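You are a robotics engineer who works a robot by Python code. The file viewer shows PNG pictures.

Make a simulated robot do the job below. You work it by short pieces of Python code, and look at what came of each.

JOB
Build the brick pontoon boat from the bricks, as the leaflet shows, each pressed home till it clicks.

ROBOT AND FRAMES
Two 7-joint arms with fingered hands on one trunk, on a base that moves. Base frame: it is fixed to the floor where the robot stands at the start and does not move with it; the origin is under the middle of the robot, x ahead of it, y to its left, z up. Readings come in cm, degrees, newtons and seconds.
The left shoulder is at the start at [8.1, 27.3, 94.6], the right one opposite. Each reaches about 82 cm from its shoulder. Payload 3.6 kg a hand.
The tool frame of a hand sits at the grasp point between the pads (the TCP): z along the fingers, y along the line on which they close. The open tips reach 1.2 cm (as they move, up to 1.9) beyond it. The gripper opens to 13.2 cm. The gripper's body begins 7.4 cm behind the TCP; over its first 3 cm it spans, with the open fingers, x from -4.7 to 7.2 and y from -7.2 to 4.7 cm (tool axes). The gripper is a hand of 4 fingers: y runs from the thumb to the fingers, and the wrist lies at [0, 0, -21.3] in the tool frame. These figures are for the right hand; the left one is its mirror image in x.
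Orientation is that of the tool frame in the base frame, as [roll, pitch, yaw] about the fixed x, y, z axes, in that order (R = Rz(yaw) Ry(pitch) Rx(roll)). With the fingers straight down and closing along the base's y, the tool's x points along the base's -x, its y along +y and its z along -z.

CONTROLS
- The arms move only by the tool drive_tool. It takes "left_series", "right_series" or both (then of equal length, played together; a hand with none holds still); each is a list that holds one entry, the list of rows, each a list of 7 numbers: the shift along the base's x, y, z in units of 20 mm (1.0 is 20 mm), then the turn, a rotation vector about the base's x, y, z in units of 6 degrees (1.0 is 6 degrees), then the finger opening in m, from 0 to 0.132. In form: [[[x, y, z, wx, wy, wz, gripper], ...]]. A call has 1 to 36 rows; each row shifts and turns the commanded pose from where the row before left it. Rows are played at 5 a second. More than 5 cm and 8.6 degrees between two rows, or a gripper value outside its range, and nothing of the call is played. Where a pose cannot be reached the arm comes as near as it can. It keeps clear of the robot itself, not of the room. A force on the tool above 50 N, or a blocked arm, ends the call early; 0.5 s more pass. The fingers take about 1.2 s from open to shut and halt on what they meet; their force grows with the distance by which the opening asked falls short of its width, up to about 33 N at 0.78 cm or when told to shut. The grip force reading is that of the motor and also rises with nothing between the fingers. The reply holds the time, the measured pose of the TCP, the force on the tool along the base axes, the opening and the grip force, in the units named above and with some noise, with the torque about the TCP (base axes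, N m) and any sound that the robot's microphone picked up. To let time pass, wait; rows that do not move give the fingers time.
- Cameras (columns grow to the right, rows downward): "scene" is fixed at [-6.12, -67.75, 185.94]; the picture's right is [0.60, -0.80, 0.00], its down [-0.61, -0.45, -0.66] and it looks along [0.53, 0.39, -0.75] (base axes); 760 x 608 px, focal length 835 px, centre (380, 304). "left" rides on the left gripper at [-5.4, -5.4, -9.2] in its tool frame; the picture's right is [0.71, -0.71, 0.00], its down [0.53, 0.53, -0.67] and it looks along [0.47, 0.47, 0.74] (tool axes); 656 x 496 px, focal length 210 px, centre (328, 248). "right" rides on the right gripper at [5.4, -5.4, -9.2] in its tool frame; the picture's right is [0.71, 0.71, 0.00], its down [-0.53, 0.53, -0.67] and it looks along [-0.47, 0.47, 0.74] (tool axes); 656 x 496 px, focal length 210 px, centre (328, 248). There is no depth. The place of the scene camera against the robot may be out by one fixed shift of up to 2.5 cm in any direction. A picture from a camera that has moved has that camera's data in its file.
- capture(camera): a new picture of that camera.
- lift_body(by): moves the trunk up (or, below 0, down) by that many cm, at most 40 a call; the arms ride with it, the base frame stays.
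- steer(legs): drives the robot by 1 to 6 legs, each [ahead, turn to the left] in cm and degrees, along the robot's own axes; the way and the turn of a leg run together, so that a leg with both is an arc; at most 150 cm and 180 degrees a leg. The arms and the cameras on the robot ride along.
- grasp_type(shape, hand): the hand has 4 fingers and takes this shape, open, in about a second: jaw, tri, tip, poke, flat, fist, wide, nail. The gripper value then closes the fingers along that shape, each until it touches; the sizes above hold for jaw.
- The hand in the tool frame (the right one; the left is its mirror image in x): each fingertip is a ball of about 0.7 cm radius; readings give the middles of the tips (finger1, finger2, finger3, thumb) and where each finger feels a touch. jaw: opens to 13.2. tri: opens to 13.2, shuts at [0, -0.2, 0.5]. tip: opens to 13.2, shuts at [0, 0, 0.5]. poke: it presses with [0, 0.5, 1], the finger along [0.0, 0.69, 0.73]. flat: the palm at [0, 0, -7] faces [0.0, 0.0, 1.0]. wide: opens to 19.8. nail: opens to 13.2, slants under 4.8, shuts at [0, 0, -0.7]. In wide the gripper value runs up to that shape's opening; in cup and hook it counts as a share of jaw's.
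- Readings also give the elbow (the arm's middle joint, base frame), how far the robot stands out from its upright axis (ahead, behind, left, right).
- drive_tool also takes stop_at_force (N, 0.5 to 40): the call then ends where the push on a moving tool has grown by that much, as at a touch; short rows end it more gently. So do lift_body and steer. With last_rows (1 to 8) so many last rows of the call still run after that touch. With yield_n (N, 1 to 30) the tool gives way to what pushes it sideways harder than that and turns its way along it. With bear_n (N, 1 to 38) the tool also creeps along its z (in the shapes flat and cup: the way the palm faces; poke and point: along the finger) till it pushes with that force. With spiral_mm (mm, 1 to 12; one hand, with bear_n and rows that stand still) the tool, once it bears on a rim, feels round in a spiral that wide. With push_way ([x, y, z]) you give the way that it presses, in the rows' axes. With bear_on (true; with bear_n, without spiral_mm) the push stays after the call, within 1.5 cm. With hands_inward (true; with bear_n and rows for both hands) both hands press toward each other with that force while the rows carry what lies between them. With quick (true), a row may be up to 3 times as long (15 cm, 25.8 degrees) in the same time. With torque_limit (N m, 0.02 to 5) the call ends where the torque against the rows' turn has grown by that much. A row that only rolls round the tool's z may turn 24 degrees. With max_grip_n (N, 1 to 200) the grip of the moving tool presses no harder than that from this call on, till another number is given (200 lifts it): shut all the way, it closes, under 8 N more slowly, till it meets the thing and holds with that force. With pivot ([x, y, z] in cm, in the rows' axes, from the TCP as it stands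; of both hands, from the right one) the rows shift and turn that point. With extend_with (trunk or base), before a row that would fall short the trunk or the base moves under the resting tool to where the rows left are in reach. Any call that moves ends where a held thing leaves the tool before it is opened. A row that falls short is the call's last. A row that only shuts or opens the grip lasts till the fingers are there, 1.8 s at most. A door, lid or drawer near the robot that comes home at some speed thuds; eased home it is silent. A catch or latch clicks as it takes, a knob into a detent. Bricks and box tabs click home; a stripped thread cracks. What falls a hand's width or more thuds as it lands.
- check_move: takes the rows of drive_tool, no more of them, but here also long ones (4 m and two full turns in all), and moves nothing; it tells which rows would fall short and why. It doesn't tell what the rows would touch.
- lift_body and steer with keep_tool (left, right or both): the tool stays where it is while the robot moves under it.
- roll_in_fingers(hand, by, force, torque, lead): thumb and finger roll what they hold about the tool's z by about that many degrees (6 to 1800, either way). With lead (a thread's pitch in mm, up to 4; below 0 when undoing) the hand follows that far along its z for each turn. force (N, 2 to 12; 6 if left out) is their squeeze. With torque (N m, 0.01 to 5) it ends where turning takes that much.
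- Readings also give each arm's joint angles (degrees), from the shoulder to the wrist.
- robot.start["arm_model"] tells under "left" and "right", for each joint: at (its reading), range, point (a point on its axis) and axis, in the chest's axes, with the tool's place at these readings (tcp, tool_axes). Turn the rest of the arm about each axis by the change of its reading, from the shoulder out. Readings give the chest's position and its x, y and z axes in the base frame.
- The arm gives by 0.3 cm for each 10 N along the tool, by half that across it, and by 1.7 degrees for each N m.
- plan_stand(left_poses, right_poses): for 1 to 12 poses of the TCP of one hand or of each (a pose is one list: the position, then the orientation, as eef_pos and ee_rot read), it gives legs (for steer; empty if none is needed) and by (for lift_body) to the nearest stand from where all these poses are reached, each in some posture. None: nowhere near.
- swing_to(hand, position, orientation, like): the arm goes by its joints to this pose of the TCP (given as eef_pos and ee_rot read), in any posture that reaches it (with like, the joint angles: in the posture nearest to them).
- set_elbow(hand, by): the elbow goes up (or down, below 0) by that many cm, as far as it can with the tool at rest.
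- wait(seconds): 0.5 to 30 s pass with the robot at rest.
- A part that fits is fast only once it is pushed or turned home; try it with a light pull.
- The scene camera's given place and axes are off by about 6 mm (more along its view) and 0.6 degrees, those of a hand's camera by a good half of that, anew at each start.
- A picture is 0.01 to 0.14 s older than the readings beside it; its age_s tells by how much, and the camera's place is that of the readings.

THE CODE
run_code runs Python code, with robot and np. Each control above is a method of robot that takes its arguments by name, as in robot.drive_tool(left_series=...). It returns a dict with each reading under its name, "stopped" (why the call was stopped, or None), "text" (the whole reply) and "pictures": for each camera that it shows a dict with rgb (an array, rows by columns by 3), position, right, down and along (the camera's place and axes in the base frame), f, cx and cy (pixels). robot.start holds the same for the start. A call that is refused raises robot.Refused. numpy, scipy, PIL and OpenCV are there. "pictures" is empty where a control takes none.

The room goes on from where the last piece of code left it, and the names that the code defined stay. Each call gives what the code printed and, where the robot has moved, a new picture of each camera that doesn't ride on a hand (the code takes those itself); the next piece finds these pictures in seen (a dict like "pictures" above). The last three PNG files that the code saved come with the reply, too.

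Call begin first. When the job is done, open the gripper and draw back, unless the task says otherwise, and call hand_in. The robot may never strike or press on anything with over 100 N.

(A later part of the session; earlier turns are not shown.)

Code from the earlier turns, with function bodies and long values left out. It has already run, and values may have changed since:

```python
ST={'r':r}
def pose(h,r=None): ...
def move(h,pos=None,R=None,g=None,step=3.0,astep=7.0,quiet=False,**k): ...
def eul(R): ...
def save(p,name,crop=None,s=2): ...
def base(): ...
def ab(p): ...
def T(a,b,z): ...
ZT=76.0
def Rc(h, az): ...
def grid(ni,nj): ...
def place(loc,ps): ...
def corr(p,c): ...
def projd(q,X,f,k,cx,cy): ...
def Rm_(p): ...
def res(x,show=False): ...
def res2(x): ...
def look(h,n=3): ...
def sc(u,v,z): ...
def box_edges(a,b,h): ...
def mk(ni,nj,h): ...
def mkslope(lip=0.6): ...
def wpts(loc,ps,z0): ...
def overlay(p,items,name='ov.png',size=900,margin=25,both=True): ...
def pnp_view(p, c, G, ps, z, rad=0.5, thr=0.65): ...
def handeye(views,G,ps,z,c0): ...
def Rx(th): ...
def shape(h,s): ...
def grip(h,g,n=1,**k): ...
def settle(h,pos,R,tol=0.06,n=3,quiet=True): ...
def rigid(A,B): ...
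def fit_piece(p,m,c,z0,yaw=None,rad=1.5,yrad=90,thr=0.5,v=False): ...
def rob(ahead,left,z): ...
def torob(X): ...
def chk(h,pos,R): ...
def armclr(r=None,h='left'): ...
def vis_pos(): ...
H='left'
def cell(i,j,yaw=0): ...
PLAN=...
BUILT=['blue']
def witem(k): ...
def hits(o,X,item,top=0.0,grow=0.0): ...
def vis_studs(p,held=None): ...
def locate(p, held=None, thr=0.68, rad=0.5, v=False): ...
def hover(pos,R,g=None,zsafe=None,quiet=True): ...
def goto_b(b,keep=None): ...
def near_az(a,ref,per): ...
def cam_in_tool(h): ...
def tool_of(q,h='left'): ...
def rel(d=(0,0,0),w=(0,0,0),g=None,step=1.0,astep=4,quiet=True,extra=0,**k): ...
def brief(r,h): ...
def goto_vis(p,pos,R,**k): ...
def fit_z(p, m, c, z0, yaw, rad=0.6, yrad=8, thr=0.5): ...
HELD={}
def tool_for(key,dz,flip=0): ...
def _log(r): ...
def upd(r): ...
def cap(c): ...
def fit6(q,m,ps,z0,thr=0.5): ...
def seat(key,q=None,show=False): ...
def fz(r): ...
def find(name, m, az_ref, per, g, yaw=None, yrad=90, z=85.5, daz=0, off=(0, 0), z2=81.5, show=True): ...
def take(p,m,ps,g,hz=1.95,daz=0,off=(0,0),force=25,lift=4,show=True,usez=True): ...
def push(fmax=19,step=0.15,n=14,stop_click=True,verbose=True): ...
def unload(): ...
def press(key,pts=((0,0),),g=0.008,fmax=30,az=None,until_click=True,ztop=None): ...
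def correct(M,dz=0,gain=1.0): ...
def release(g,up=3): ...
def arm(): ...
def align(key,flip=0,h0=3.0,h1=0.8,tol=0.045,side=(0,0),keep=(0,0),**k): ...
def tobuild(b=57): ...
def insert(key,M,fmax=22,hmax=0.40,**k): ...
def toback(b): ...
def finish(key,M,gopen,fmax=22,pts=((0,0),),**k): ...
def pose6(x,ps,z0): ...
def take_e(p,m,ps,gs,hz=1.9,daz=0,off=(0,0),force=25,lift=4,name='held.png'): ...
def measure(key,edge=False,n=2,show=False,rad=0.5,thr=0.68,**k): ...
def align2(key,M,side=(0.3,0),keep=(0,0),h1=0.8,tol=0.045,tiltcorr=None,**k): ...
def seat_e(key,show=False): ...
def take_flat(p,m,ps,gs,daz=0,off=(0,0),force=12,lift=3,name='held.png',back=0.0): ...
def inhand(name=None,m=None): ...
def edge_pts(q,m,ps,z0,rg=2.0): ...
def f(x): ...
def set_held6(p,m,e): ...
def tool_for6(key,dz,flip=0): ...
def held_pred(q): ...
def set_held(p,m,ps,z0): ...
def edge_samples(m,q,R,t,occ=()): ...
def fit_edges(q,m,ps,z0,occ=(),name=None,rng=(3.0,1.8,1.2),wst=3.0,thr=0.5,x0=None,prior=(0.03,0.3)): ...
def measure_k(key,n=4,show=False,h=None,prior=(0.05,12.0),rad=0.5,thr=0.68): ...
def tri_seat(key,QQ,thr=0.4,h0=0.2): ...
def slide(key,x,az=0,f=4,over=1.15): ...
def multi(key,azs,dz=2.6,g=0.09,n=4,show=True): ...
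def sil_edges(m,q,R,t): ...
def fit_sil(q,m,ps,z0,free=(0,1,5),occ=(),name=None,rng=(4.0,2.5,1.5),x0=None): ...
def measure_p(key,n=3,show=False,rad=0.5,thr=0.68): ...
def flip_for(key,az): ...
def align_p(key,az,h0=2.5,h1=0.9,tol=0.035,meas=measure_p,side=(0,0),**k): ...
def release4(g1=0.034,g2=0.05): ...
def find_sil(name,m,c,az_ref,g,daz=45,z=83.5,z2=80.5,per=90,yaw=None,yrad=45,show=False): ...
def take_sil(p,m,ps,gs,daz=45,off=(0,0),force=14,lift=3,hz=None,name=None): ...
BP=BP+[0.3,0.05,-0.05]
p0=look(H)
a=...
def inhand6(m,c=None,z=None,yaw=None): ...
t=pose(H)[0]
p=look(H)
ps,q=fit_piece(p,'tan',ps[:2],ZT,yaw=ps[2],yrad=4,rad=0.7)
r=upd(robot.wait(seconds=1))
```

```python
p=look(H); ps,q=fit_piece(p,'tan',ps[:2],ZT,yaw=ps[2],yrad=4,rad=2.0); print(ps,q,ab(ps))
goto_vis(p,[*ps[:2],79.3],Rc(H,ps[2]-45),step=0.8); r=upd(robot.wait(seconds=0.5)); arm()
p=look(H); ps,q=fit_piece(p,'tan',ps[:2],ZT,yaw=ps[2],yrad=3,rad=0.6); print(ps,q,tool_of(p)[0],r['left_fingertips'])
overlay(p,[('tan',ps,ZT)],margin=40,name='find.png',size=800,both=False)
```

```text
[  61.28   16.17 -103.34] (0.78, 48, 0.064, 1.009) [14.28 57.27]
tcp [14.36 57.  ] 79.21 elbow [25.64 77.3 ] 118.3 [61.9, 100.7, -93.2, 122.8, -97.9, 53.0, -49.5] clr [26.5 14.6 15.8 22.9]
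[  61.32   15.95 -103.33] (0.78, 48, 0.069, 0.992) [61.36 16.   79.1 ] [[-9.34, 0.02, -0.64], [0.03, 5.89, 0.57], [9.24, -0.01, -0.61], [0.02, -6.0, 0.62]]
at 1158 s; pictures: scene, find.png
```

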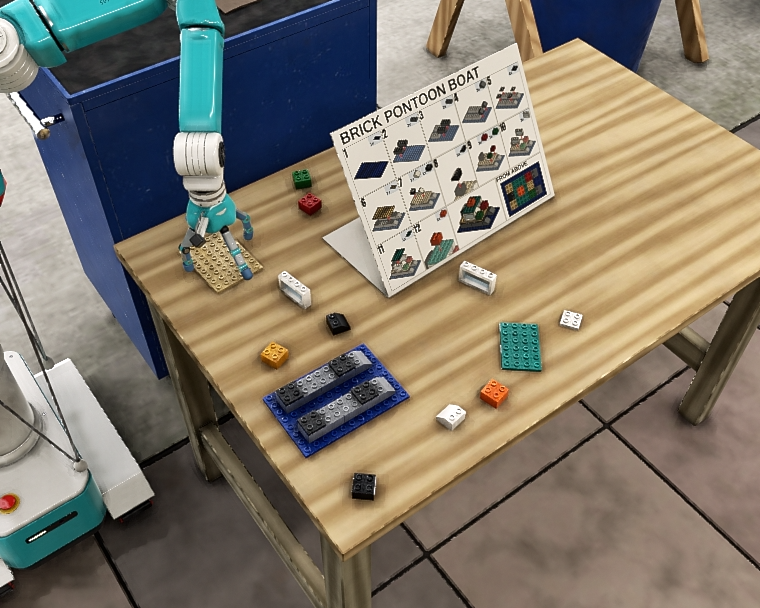

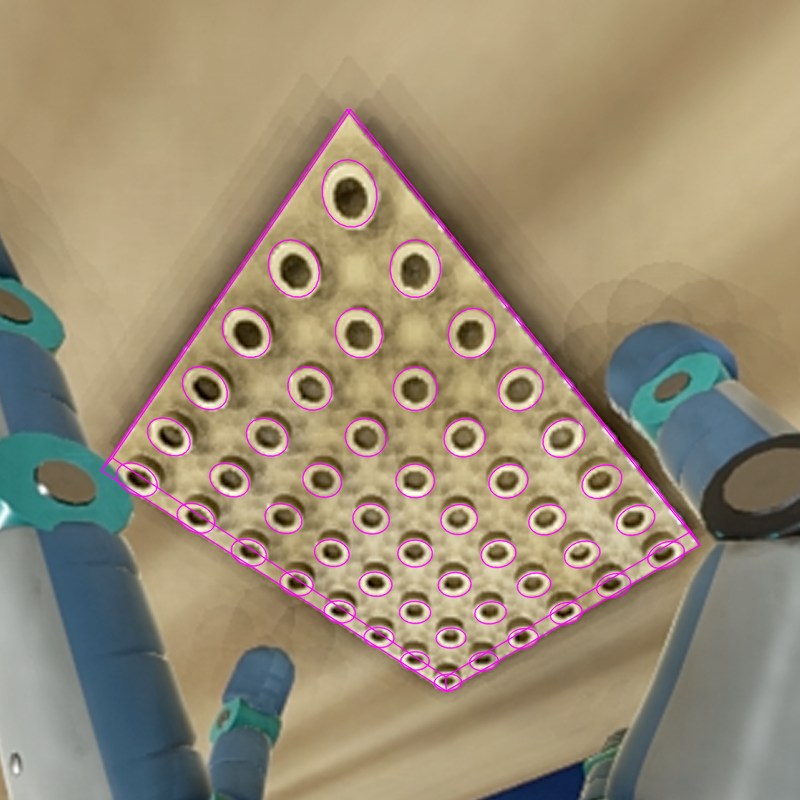

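```python
goto_vis(p,[*ps[:2],77.9],Rc(H,ps[2]-45),step=0.4,stop_at_force=2.5)
r=rel([0,0,-1.2],step=0.07,stop_at_force=2.0,quiet=False); r=upd(robot.wait(seconds=0.5)); print(r.get('left_touch'),fz(r))
for g in [0.099,0.095,0.091,0.088]:
    r=grip(H,g,max_grip_n=12,quiet=True); r=upd(robot.wait(seconds=1)); print(g,r['left_fingertips'],r.get('left_touch'),r['left_finger_force'],r['left_grip_width'],fz(r),r['left_eef_pos'][2])
    if r['left_finger_force']>9: break
p1=look(H); a=fit_z(p1,'tan',ps[:2],ZT,ps[2],yrad=3); print(a,fit6(p1,'tan',a[0],a[1]),tool_of(p1)[0])
r=rel([0,0,1.2],step=0.2); r=upd(robot.wait(seconds=0.5))
t=pose(H)[0]; p,e=inhand6('tan',a[0][:2],t[2]-1.3,a[0][2])
for i in range(2):
    upd(robot.wait(seconds=3)); p,e=inhand6('tan')
print(ST['r']['left_fingertips'])
```

```text
t=1162.3 pos=[61.17, 15.84, 77.17] rot=[-180.0, 0.0, 76.5] F=[0.2, -0.8, 1.5] M=[0.02, -0.11, -0.02] w=10.56 gf=0.1 | stopped in row 13 (left hand): the force on the tool changed by as much as was asked; 
[None, [-0.05, 6.21, 1.23], None, None] 1.41
0.099 [[-9.42, 0.06, -0.71], [0.03, 5.34, 0.43], [9.31, -0.05, -0.64], [-0.01, -5.37, 0.62]] [None, [0.01, 5.31, 1.12], None, [0.04, -4.85, 0.6]] 0.9 9.35 2.35 77.26
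0.095 [[-9.15, 0.02, -0.58], [-0.05, 5.42, 0.46], [9.31, -0.05, -0.64], [-0.06, -5.47, 0.53]] [None, [0.06, 5.37, 1.18], None, None] 0.0 9.44 1.95 77.25
0.091 [[-9.31, 0.03, -0.55], [-0.04, 5.33, 0.57], [9.29, -0.03, -0.63], [0.01, -5.37, 0.51]] [None, [-0.04, 4.98, 0.85], None, [0.0, -4.71, 0.72]] 3.3 9.2 3.62 77.16
0.088 [[-9.05, 0.05, -0.51], [0.04, 5.25, 0.52], [9.16, 0.03, -0.47], [-0.07, -5.25, 0.6]] [None, [-0.02, 4.83, 0.71], None, [0.01, -4.75, 0.73]] 5.7 9.08 5.13 77.36
(array([  61.31,   16.03, -103.26]), np.float64(76.07482216790538), (0.81, 46, 0.015, 1.0)) (array([ 0.  , -0.  ,  0.  , -0.05,  0.02,  0.01]), 46, np.float64(0.06724331976546606)) [61.26 16.02 77.43]
t=1171.9 pos=[61.39, 15.89, 78.17] rot=[-179.9, -0.1, 76.5] F=[0.0, -0.5, 0.2] M=[-0.02, 0.01, -0.02] w=8.68 gf=0.0 | stopped in row 6 (left hand): the held thing left the tool; the commanded pose is now the measured one
off [ 0.05 -0.15  2.16] tilt [-0.1   0.08] n 47 0.1 z 75.88 None 0.1 -0.13
off [ 0.05 -0.16  2.16] tilt [-0.11  0.09] n 47 0.09 z 75.89 None 0.0 0.07
off [ 0.05 -0.16  2.16] tilt [-0.11  0.1 ] n 47 0.09 z 75.89 None 0.1 -0.05
[[-9.5, 0.01, -0.86], [0.02, 4.96, 0.45], [9.63, -0.04, -0.93], [-0.06, -5.19, 0.48]]
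at 1178 s; pictures: scene
```

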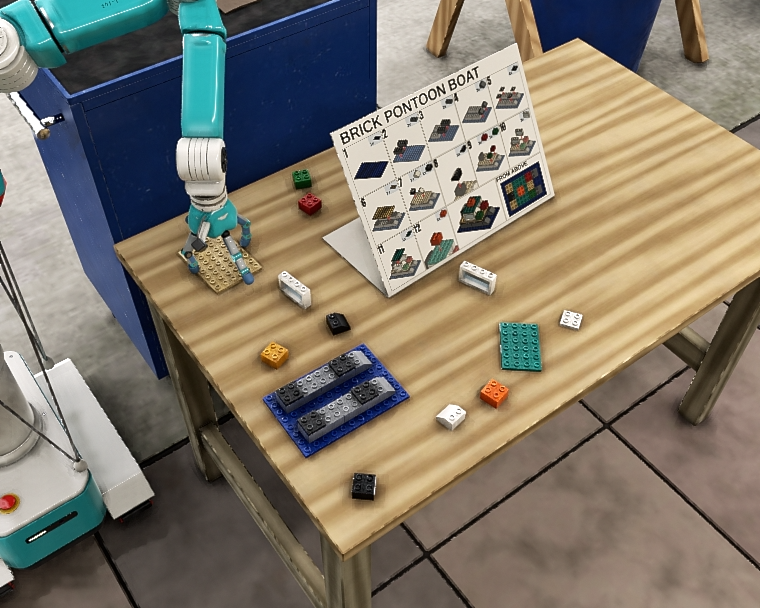

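```python
import inspect
print(PLAN)
print(BUILT, BP, ps)
p=look(H,1)
save(p,'cur.png') if True else None
```

```text
{'g1': ('b24', array([-4.8, -3.2,  0. ]), 0), 'g2': ('b24', array([-4.8,  3.2,  0. ]), 0), 'g3': ('b24', array([ 1.6, -3.2,  0. ]), 0), 'g4': ('b24', array([1.6, 3.2, 0. ]), 0), 's1': ('slope', array([ 6.4, -3.2,  0. ]), 0), 's2': ('slope', array([6.4, 3.2, 0. ]), 0), 'p1': ('p22', array([-6.4, -3.2,  0. ]), 1.92), 'p2': ('p22', array([-6.4,  3.2,  0. ]), 1.92), 'p3': ('p22', array([ 3.2, -3.2,  0. ]), 1.92), 'p4': ('p22', array([3.2, 3.2, 0. ]), 1.92), 'tan': ('tan', array([-1.6,  0. ,  0. ]), 2.56), 'ws': ('slope', array([0., 0., 0.]), 3.2), 'bk': ('b22', array([-6.4,  0. ,  0. ]), 3.2), 'bs': ('slope', array([ -6.4,   0. , 180. ]), 5.12), 'red': ('b22', array([3.2, 3.2, 0. ]), 3.2), 'green': ('b22', array([ 3.2, -3.2,  0. ]), 3.2), 'w1': ('win', array([-1.6, -4. ,  0. ]), 3.2), 'w2': ('win', array([-1.6,  4. ,  0. ]), 3.2), 'teal': ('teal', array([-1.6,  0. ,  0. ]), 7.04), 'orange': ('b22', array([-1.6,  0. ,  0. ]), 7.68), 'blue': ('blue', array([0., 0., 0.]), -0.64)}
['blue', 'g1', 'g2', 'g3', 'g4', 's1', 's2', 'p1', 'p3', 'p4', 'p2'] [ 50.45 -19.16 -18.04] [  61.32   15.95 -103.33]
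at 1178 s; pictures: cur.png
```

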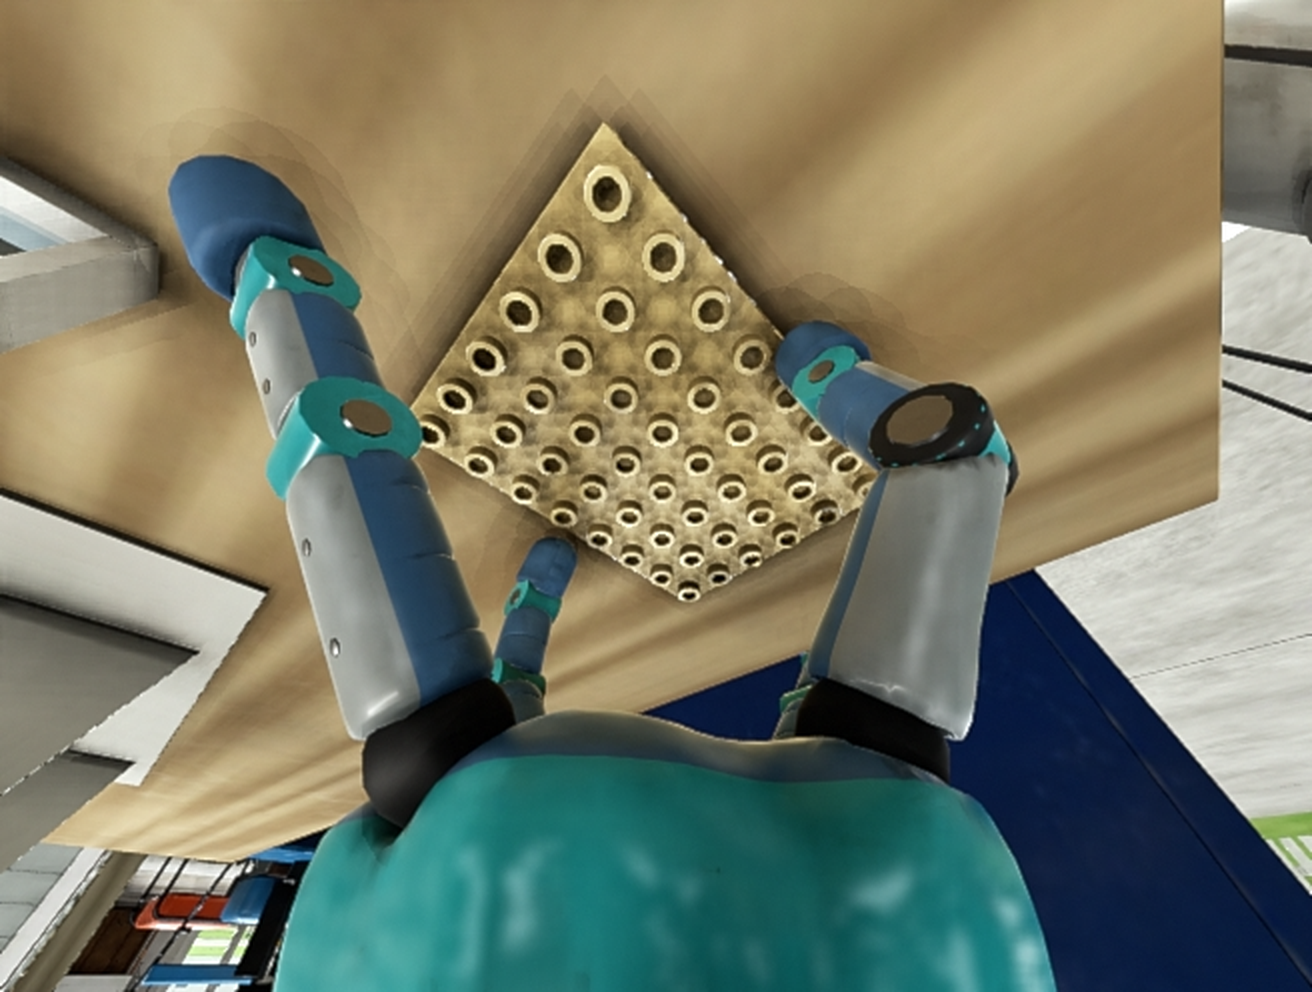

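```python
r=rel([0,0,3.5],step=1.0)
r=shape(H,'jaw'); r=grip(H,0.051,max_grip_n=14,quiet=True); r=upd(robot.wait(seconds=0.6))
print(r['left_fingertips'], r['left_eef_pos'], r['left_ee_rot'], r['left_grip_width'])
p=look(H); ps2,q=fit_piece(p,'tan',ps[:2],ZT,yaw=ps[2],yrad=8,rad=2.0); print(ps2,q); ps=ps2
t,Rt=tool_of(p); print(t, eul(Rt), 'cam az', eul(Rt)[2]+135)
overlay(p,[('tan',ps,ZT)],margin=45,name='find.png',size=800)
arm()
```

```text
[[-3.13, 0.01, 0.42], [-0.03, 3.14, 0.56], [3.14, -0.01, 0.53], [-0.06, -3.2, 0.53]] [61.44, 15.86, 81.66] [-179.9, -0.1, 76.5] 5.13
[  61.18   16.05 -103.06] (0.71, 35, 0.032, 0.997)
[61.39 15.94 81.63] [-179.9146293751217, -0.05026192361498689, 76.46829623960087] cam az 211.46829623960087
tcp [14.53 57.02] 81.66 elbow [25.47 78.39] 119.46 [63.1, 103.5, -90.4, 124.0, -93.7, 56.2, -52.3] clr [28.  14.2 15.2 22.2]
at 1183 s; pictures: scene, find.png
```

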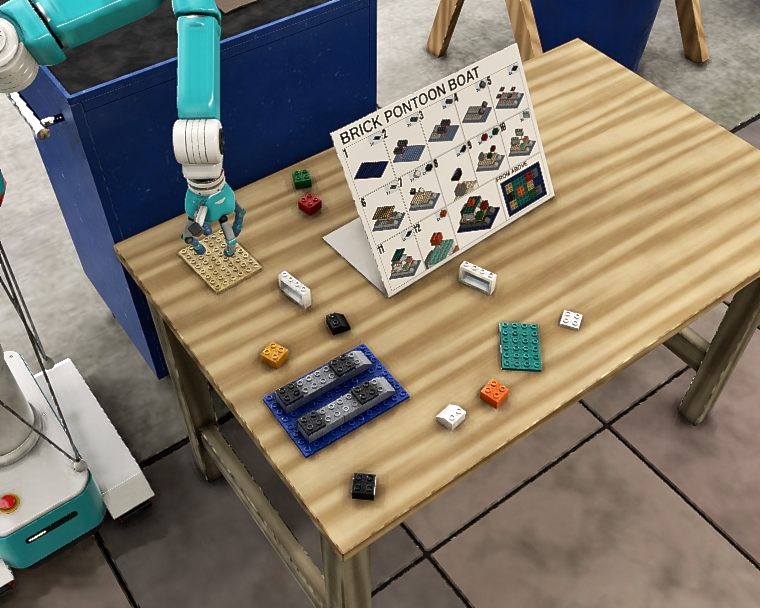

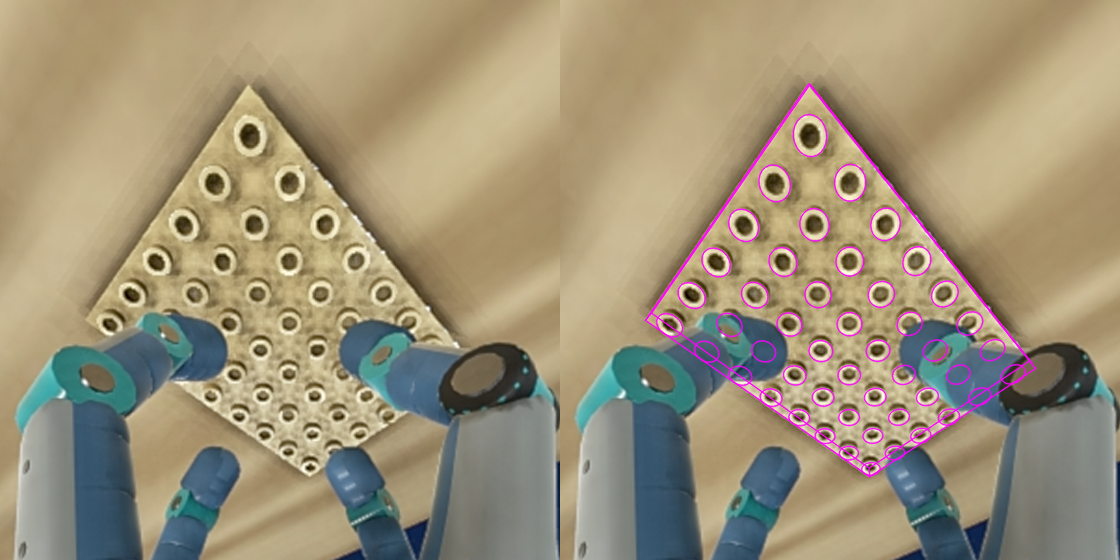

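```python
r=goto_vis(p,[*ps[:2],ZT+0.64+0.45+1.37+0.3],Rc(H,ps[2]-45),step=0.6,stop_at_force=3,quiet=False)
r=rel([0,0,-1.2],step=0.08,stop_at_force=3,quiet=False); r=upd(robot.wait(seconds=0.5))
p=look(H); t,Rt=tool_of(p); print(t, t[2]-ZT, r['left_fingertips'],r.get('left_touch'),fz(r))
r=grip(H,0.043,max_grip_n=14,bear_n=3,quiet=False); r=upd(robot.wait(seconds=0.6))
print(r['left_fingertips'],r.get('left_touch'),r['left_finger_force'],r['left_grip_width'],fz(r))
p,e=inhand6('tan',ps[:2],ZT,ps[2]); print(tool_of(p)[0]); save(p,'cur.png')
```

```text
t=1184.9 pos=[61.03, 16.12, 78.83] rot=[-180.0, -0.2, 76.9] F=[0.0, -0.8, 0.2] M=[0.04, 0.01, 0.04] w=5.13 gf=0.2 | 
t=1188.0 pos=[61.04, 16.14, 77.87] rot=[-180.0, -0.1, 76.9] F=[0.5, 0.1, 2.0] M=[-0.04, -0.03, 0.0] w=5.14 gf=0.2 | stopped in row 13 (left hand): the force on the tool changed by as much as was asked; 
[60.96 16.08 78.  ] 2.004193411862289 [[-3.13, 0.01, 0.42], [-0.03, 3.14, 0.56], [3.14, -0.01, 0.53], [-0.06, -3.2, 0.53]] [[-3.17, 0.0, 1.3], [0.02, 3.1, 1.38], None, None] 2.56
t=1189.8 pos=[61.01, 16.07, 77.93] rot=[-180.0, -0.2, 76.9] F=[-0.1, 0.6, 3.5] M=[-0.04, 0.04, -0.04] w=4.26 gf=3.6 | 
[[-2.75, 0.01, 0.42], [-0.02, 2.75, 0.55], [2.66, -0.01, 0.54], [-0.09, -2.52, 0.55]] [[-2.67, 0.01, 1.2], [0.03, 2.6, 1.22], [2.61, -0.02, 1.17], [-0.02, -2.52, 0.88]] 0.7 4.15 3.71
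off [-0.    0.04  2.02] tilt [-0.04  0.09] n 33 0.15 z 76.01 [[-2.67, 0.01, 1.2], [0.03, 2.6, 1.22], [2.61, -0.02, 1.17], [-0.02, -2.52, 0.88]] 0.7 3.71
[61.01 16.09 78.03]
at 1190 s; pictures: scene, cur.png
```

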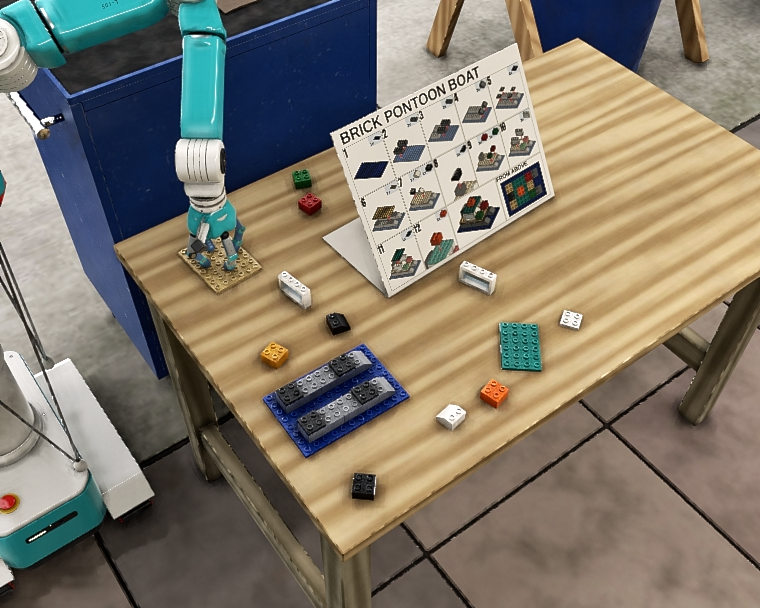

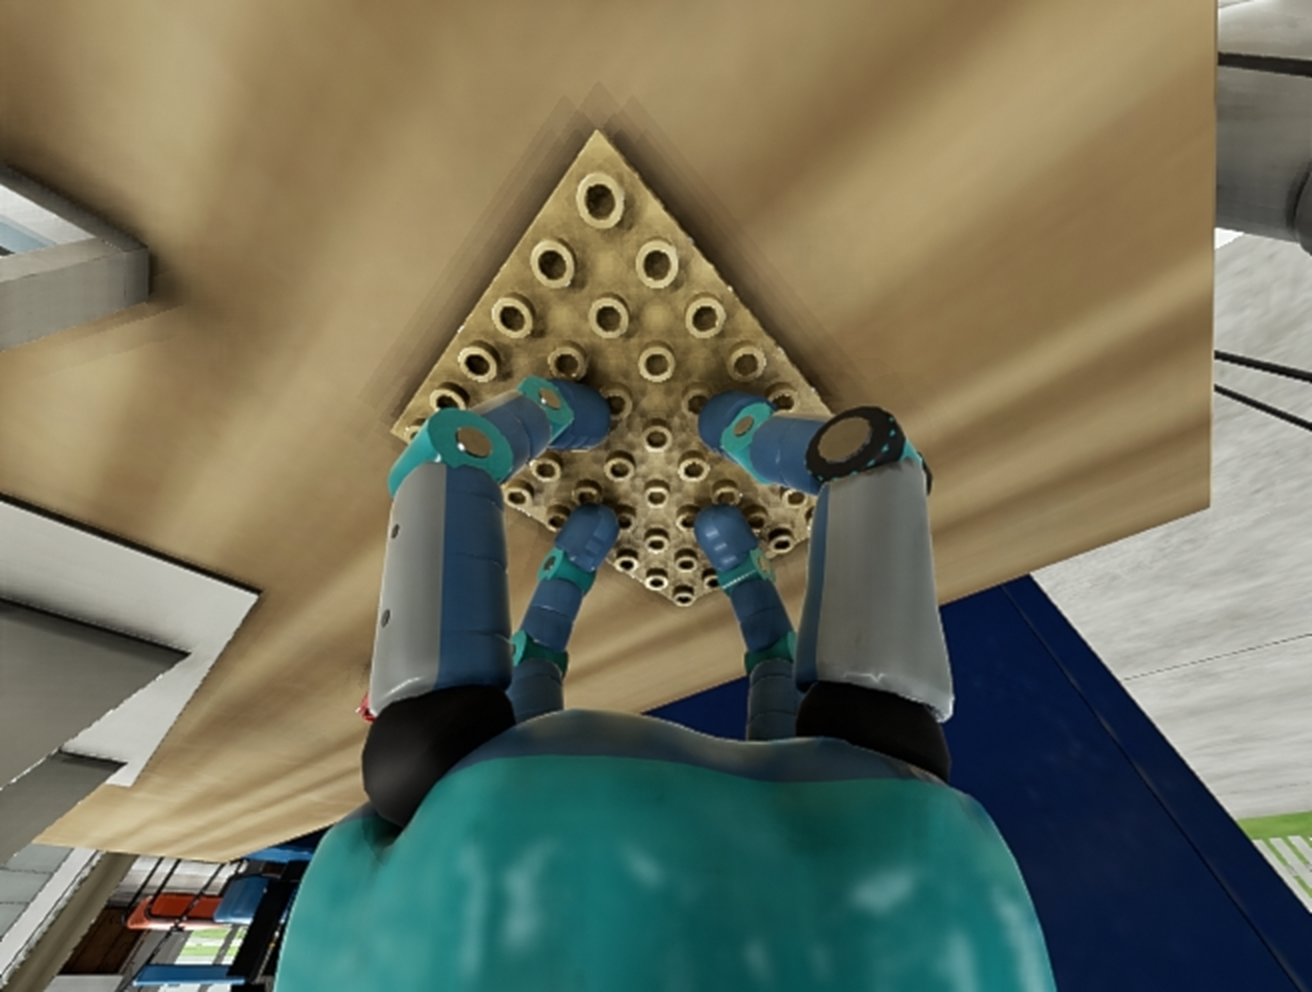

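```python
for g in [0.039,0.035]:
    r=grip(H,g,max_grip_n=14,quiet=True); r=upd(robot.wait(seconds=0.6))
    print(g,r['left_fingertips'],r.get('left_touch'),r['left_finger_force'],r['left_grip_width'],fz(r), r['left_eef_pos'])
    if r['left_finger_force']>8: break
p,e=inhand6('tan',ps[:2],ZT,ps[2]); print(tool_of(p)[0]); save(p,'cur.png',crop=(228,140,428,320),s=5)
```

```text
0.039 [[-2.75, 0.01, 0.42], [-0.02, 2.75, 0.55], [2.66, -0.01, 0.54], [-0.09, -2.52, 0.55]] [[-2.56, 0.1, 1.16], [0.02, 2.65, 1.21], [2.57, -0.04, 1.22], [0.0, -2.58, 1.05]] 5.2 4.03 4.2 [61.01, 16.08, 77.98]
0.035 [[-2.75, 0.01, 0.42], [-0.02, 2.75, 0.55], [2.66, -0.01, 0.54], [-0.09, -2.52, 0.55]] [[-2.55, 0.05, 1.2], [-0.05, 2.63, 1.21], [2.59, -0.06, 1.19], [0.01, -2.6, 1.18]] 14.3 3.99 4.4 [61.01, 16.08, 77.98]
off [-0.    0.04  2.05] tilt [-0.1   0.13] n 33 0.18 z 76.01 [[-2.55, 0.05, 1.2], [-0.05, 2.63, 1.21], [2.59, -0.06, 1.19], [0.01, -2.6, 1.18]] 14.3 4.4
[61.01 16.09 78.06]
at 1193 s; pictures: scene, cur.png
```

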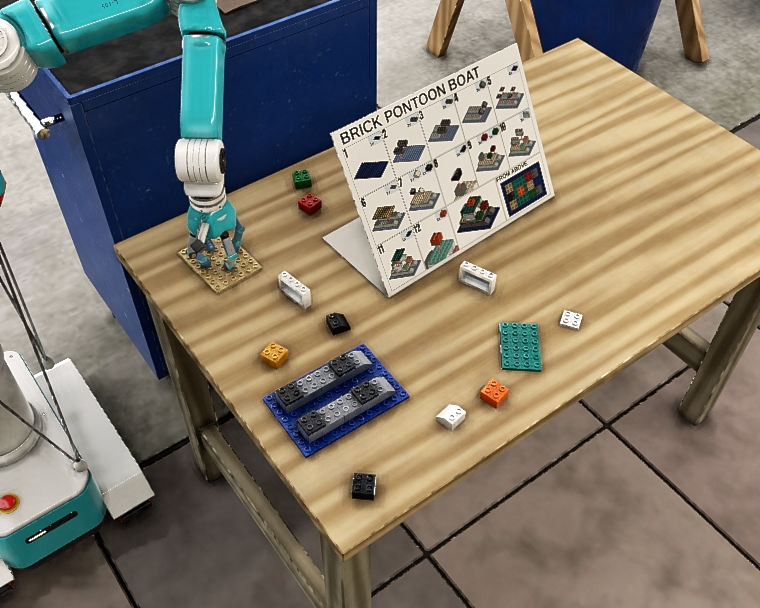

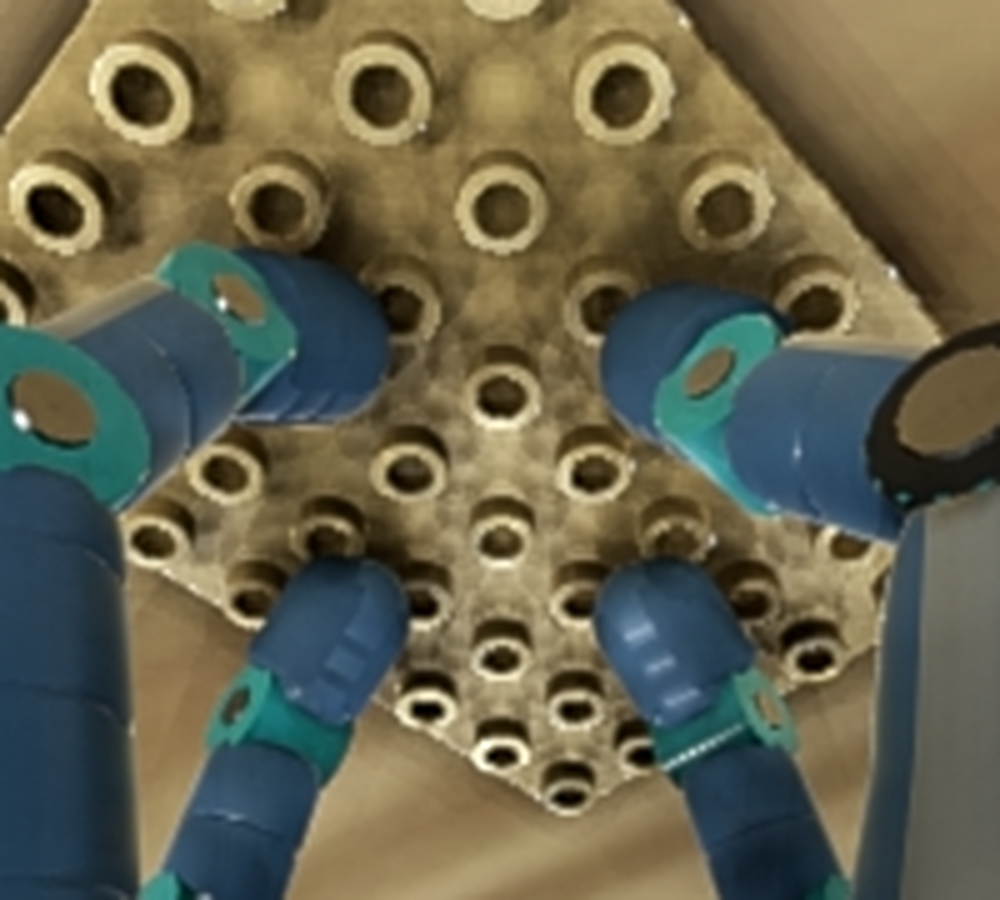

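```python
r=rel([0,0,0.9],step=0.15,quiet=False); r=upd(robot.wait(seconds=0.8))
print(r['left_fingertips'],r.get('left_touch'),r['left_finger_force'],r['left_grip_width'],fz(r))
p,e=inhand6('tan'); print(tool_of(p)[0],e)
r=upd(robot.wait(seconds=3)); p,e=inhand6('tan'); print(tool_of(p)[0],e)
overlay(p,[('tan',e[0],e[1])],margin=45,name='find.png',size=800)
```

```text
t=1194.5 pos=[60.94, 16.13, 78.62] rot=[-180.0, -0.2, 76.9] F=[-0.2, -0.4, 0.6] M=[0.02, -0.03, 0.03] w=3.91 gf=13.3 | 
[[-2.7, -0.02, 0.61], [0.03, 2.69, 0.58], [2.66, -0.01, 0.54], [-0.09, -2.52, 0.55]] [[-2.67, -0.03, 1.28], [0.04, 2.61, 1.27], [2.62, 0.02, 1.2], [0.02, -2.65, 1.2]] 14.1 3.91 -0.42
off [-0.    0.03  2.06] tilt [-0.49  0.39] n 34 0.17 z 76.72 [[-2.67, -0.03, 1.28], [0.04, 2.61, 1.27], [2.62, 0.02, 1.2], [0.02, -2.65, 1.2]] 14.1 -0.42
[61.09 16.09 78.78] (array([  61.11,   16.09, -102.88]), np.float64(76.71881512072049), array([-0.49,  0.39]))
off [-0.    0.03  2.06] tilt [-0.49  0.39] n 34 0.17 z 76.71 [[-2.64, 0.08, 1.26], [-0.02, 2.55, 1.3], [2.61, 0.0, 1.26], [-0.02, -2.57, 1.29]] 14.7 -0.42
[61.09 16.09 78.77] (array([  61.11,   16.08, -102.89]), np.float64(76.70896465497708), array([-0.49,  0.39]))
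at 1198 s; pictures: scene, find.png
```

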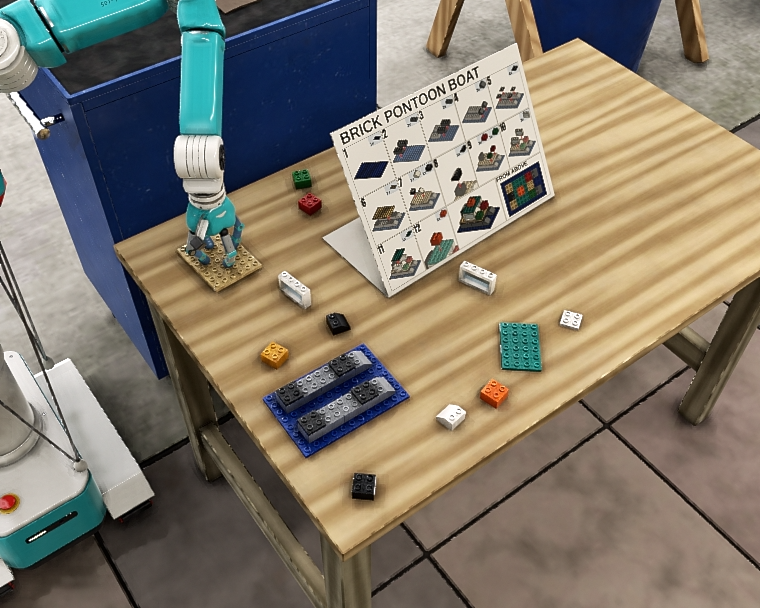

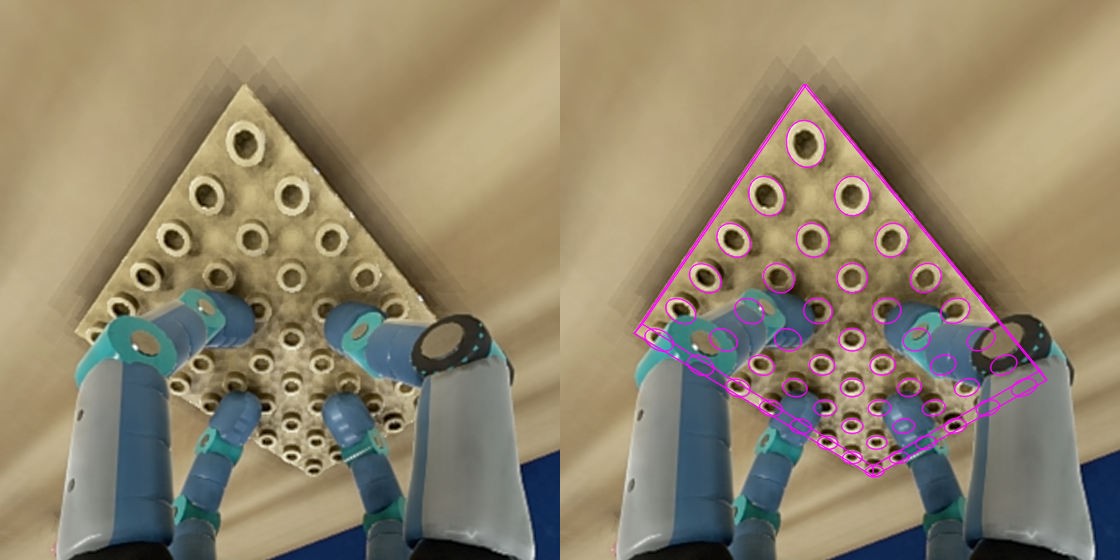

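```python
r=rel([0,0,1.5],step=0.3); r=rel([0,0,4.5],step=0.6); r=upd(robot.wait(seconds=0.5)); p,e=inhand6('tan')
tp,Rt=tool_for6('tan',3.0,0); print(tp,eul(Rt))
r=move(H,T(15,ab(base())[1]-31,85.5),Rc(H,-63),step=0.8,astep=4,quiet=False); r=upd(robot.wait(seconds=0.5)); p,e=inhand6('tan'); arm()
print(ab(BP[:2]),ab(tp))
```

```text
off [-0.    0.03  2.06] tilt [-0.44  0.3 ] n 34 0.16 z 82.58 [[-2.58, 0.01, 1.3], [-0.02, 2.63, 1.33], [2.55, -0.01, 1.24], [-0.01, -2.61, 1.2]] 14.0 0.07
[ 48.91 -18.7   84.26] [179.66919159818752, 0.23340864130263286, 161.83042268907084]
t=1206.8 pos=[61.65, 15.19, 85.5] rot=[180.0, 0.1, 161.9] F=[0.1, 0.4, -0.6] M=[0.01, -0.02, 0.0] w=3.94 gf=14.0 | 
off [0.   0.02 2.06] tilt [-0.17  0.01] n 35 0.22 z 83.46 [[-2.62, -0.03, 1.36], [-0.04, 2.58, 1.27], [2.59, 0.04, 1.16], [0.0, -2.61, 1.17]] 14.1 -0.5
tcp [14.92 56.43] 85.49 elbow [25.11 80.1 ] 120.7 [61.5, 107.0, -81.9, 124.2, -87.8, 61.9, 29.2] clr [30.1 13.9 14.7 11.4]
[14.17 20.33] [12.56 20.32]
at 1207 s; pictures: scene
```

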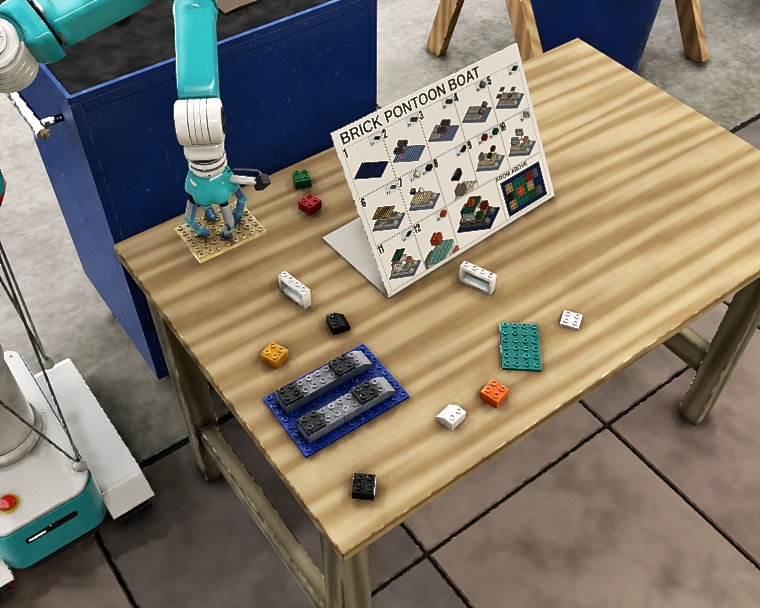

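```python
goto_b(57); r=upd(robot.wait(seconds=0.6)); p,e=inhand6('tan'); arm()
save(p,'cur.png')
```

```text
base None [-32.72  56.66] -106.1 tcp [15.54 26.15] [61.5, 107.2, -81.9, 124.3, -87.9, 61.7, 29.2] [11.3 11.1 15.2 19.8]
off [0.   0.02 2.06] tilt [-0.36  0.05] n 34 0.21 z 83.53 [[-2.56, -0.02, 1.28], [0.01, 2.55, 1.38], [2.6, -0.03, 1.19], [0.02, -2.59, 1.16]] 13.9 0.02
tcp [15.33 26.02] 85.67 elbow [25.81 49.68] 120.77 [61.5, 107.2, -81.9, 124.3, -87.9, 61.7, 29.2] clr [11.5 11.2 15.5 20.1]
at 1210 s; pictures: scene, cur.png
```

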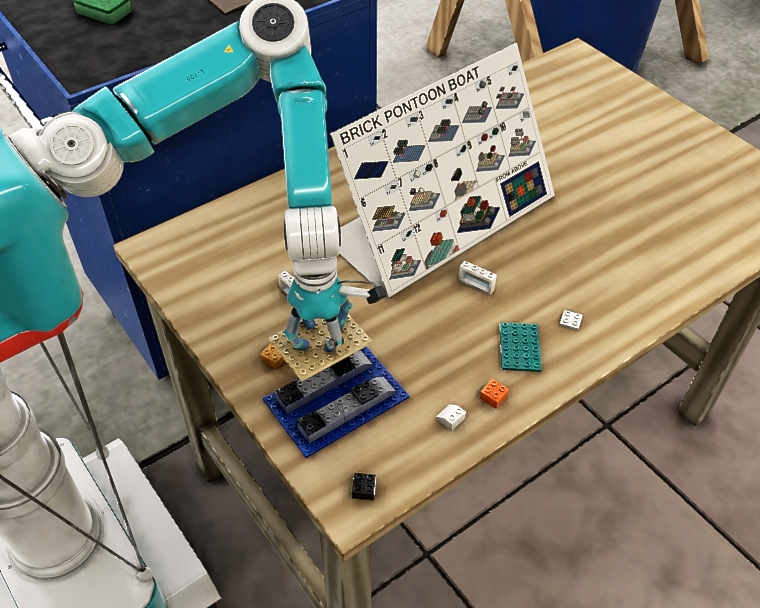

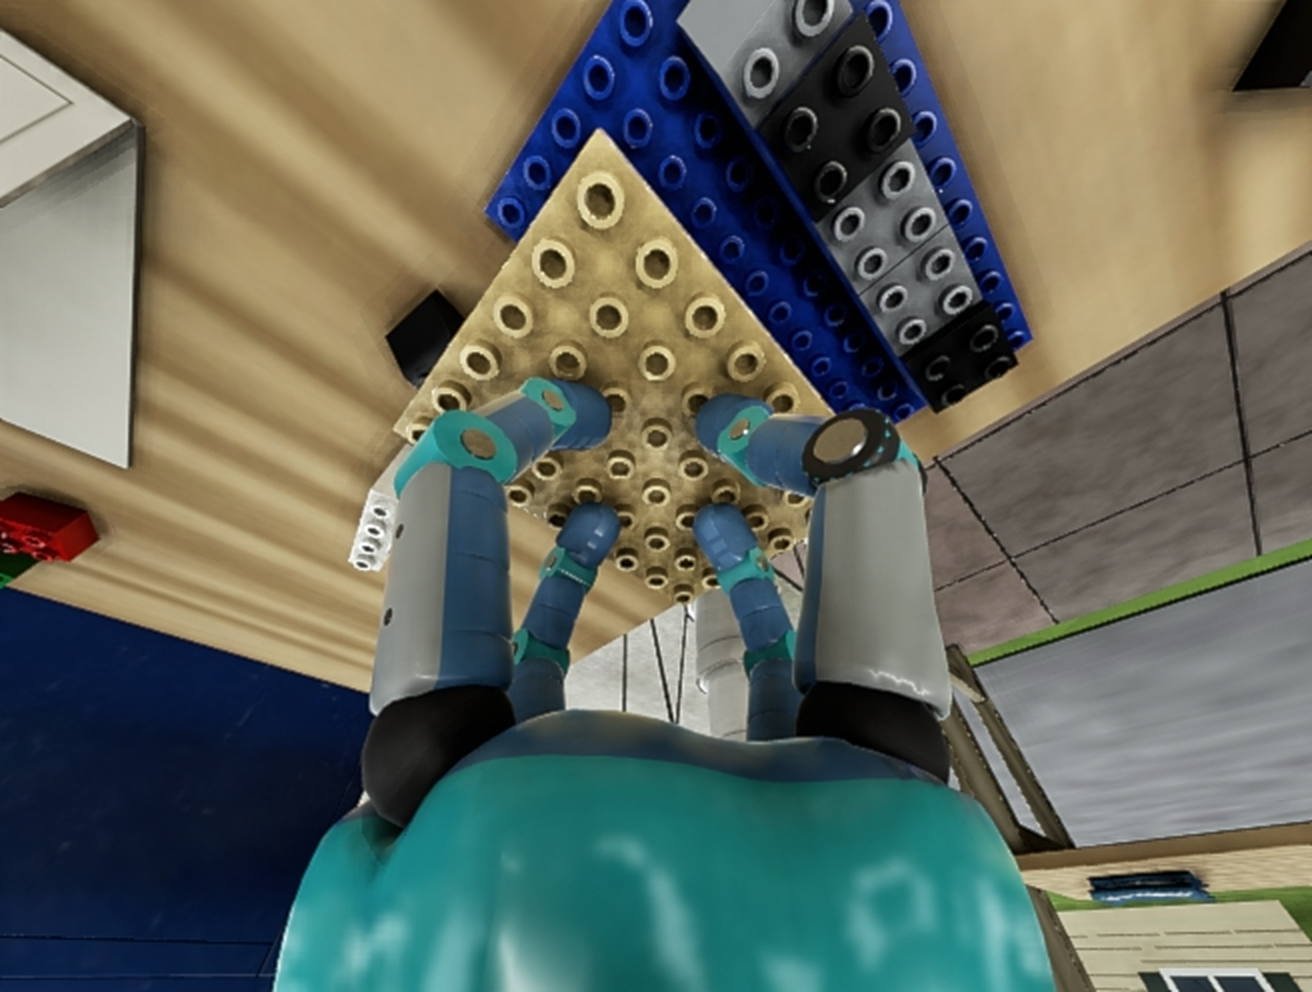

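```python
q=locate(p,held_pred(p),rad=0.7); print(q['info'],q['bp']-BP,q['dz'],q['tilt'])
overlay(q,[witem(k) for k in BUILT],margin=20,size=800,name='a.png',both=False)
BP[:]=q['bp']
tp,Rt=tool_for6('tan',3.0,0); r=move(H,tp,Rt,step=0.7,quiet=False); upd(robot.wait(seconds=0.6))
M=measure('tan',n=3); overlay(M['q'],[witem(k) for k in BUILT]+[('tan',M['ps'],M['z0'],(0,255,0))],margin=20,size=800,name='b.png')
```

```text
(24, 25, 0.17) [ 0.09 -0.01 -0.02] 0.01588690931149017 [-0.26  0.03]
t=1213.0 pos=[49.27, -18.82, 84.1] rot=[-179.9, 0.1, 162.0] F=[1.1, -0.1, -0.9] M=[-0.01, 0.0, 0.03] w=3.94 gf=13.7 | 
tan: err x 0.314 y 0.129 yaw 0.11 tilt [-0.46  0.16] | above 2.83 (scale 2.81) | ((0.65, 33, 0.036, 1.0), np.float64(0.21)) loc (12, 12, 0.12) shift [-0.07  0.06 -0.02]
at 1214 s; pictures: scene, a.png, b.png
```

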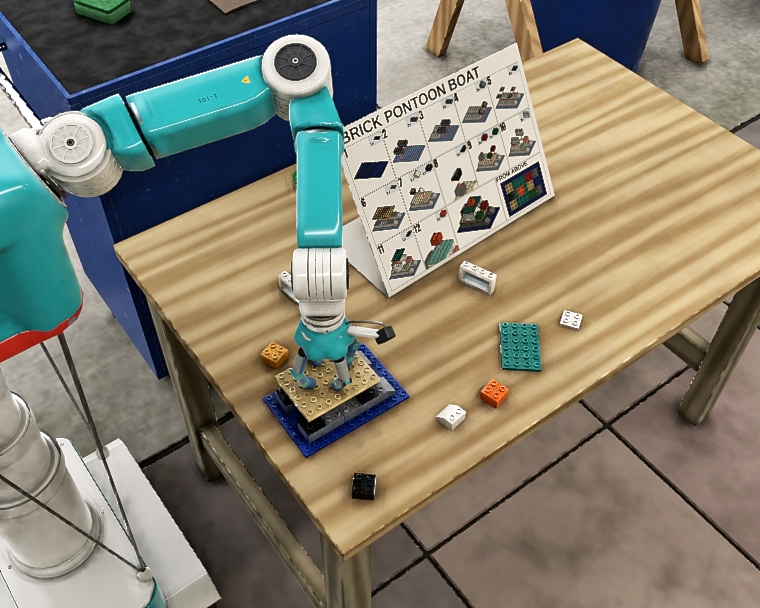

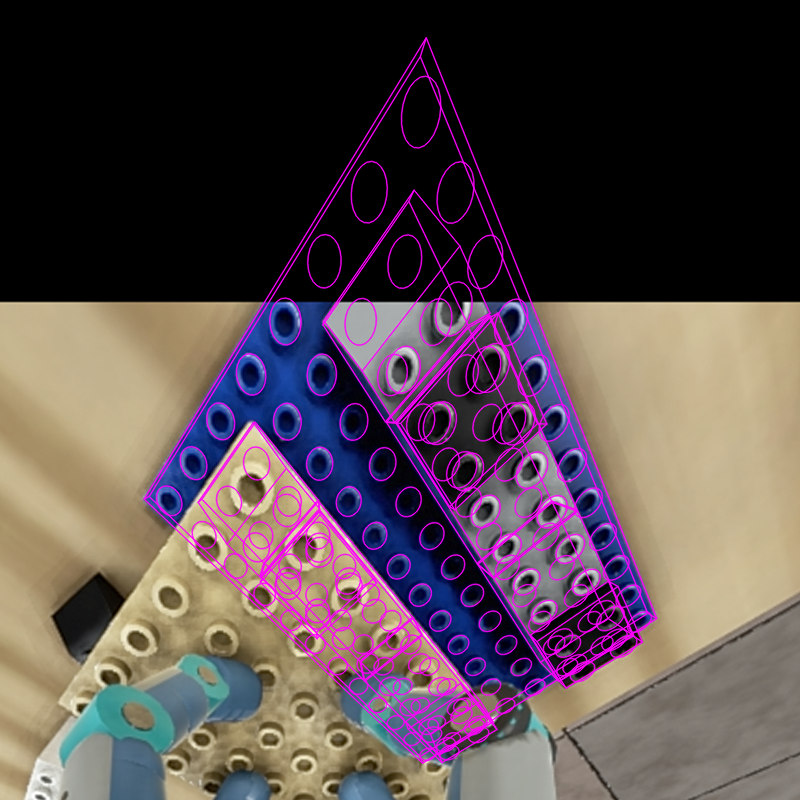

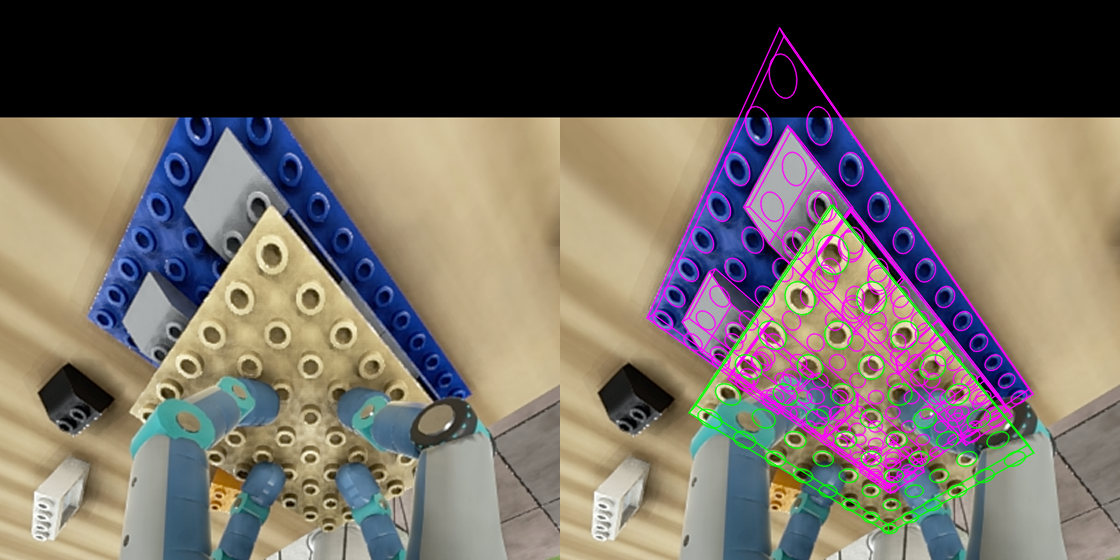

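```python
correct(M)
rel([0,0,0.8-M['h']],step=0.4,stop_at_force=3,quiet=False); upd(robot.wait(seconds=0.5))
for i in range(5):
    M=measure('tan',n=3)
    if np.linalg.norm(M['e'])<0.035 and abs(M['ey'])<0.25 and np.linalg.norm(M['tilt'])<0.5: break
    correct(M,gain=0.9 if i else 1.0)
r=rel([0,0,-(M['h']+0.1)],step=0.06,stop_at_force=2.5,quiet=False)
M=measure('tan',n=3,show=True)
```

```text
t=1216.2 pos=[48.84, -18.72, 82.05] rot=[179.8, 0.4, 162.0] F=[-0.6, 1.0, -0.3] M=[0.0, 0.0, -0.02] w=3.94 gf=13.7 | 
tan: err x -0.061 y 0.028 yaw 0.07 tilt [ 0.  -0.3] | above 0.84 (scale 0.82) | ((0.65, 33, 0.035, 1.0), np.float64(0.22)) loc (14, 15, 0.2) shift [-0.1 -0.   0.1]
tan: err x 0.034 y -0.100 yaw 0.09 tilt [-0.04 -0.3 ] | above 0.86 (scale 0.84) | ((0.65, 33, 0.037, 1.0), np.float64(0.22)) loc (15, 15, 0.17) shift [-0.19 -0.05  0.11]
tan: err x -0.016 y 0.020 yaw 0.10 tilt [ 0.12 -0.2 ] | above 0.88 (scale 0.87) | ((0.65, 33, 0.025, 1.0), np.float64(0.21)) loc (15, 16, 0.14) shift [-0.26  0.09  0.13]
t=1221.6 pos=[48.82, -18.79, 81.62] rot=[179.6, 0.4, 161.9] F=[-1.5, -0.5, 1.3] M=[-0.01, 0.01, -0.03] w=3.94 gf=14.0 | stopped in row 12 (left hand): the force on the tool changed by as much as was asked; 
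tan: err x -0.001 y 0.025 yaw -0.06 tilt [-0.08 -0.27] | above 0.35 (scale 0.32) | ((0.65, 33, 0.037, 1.0), np.float64(0.22)) loc (15, 15, 0.2) shift [-0.03  0.06  0.28]
at 1222 s; pictures: scene, ov.png
```

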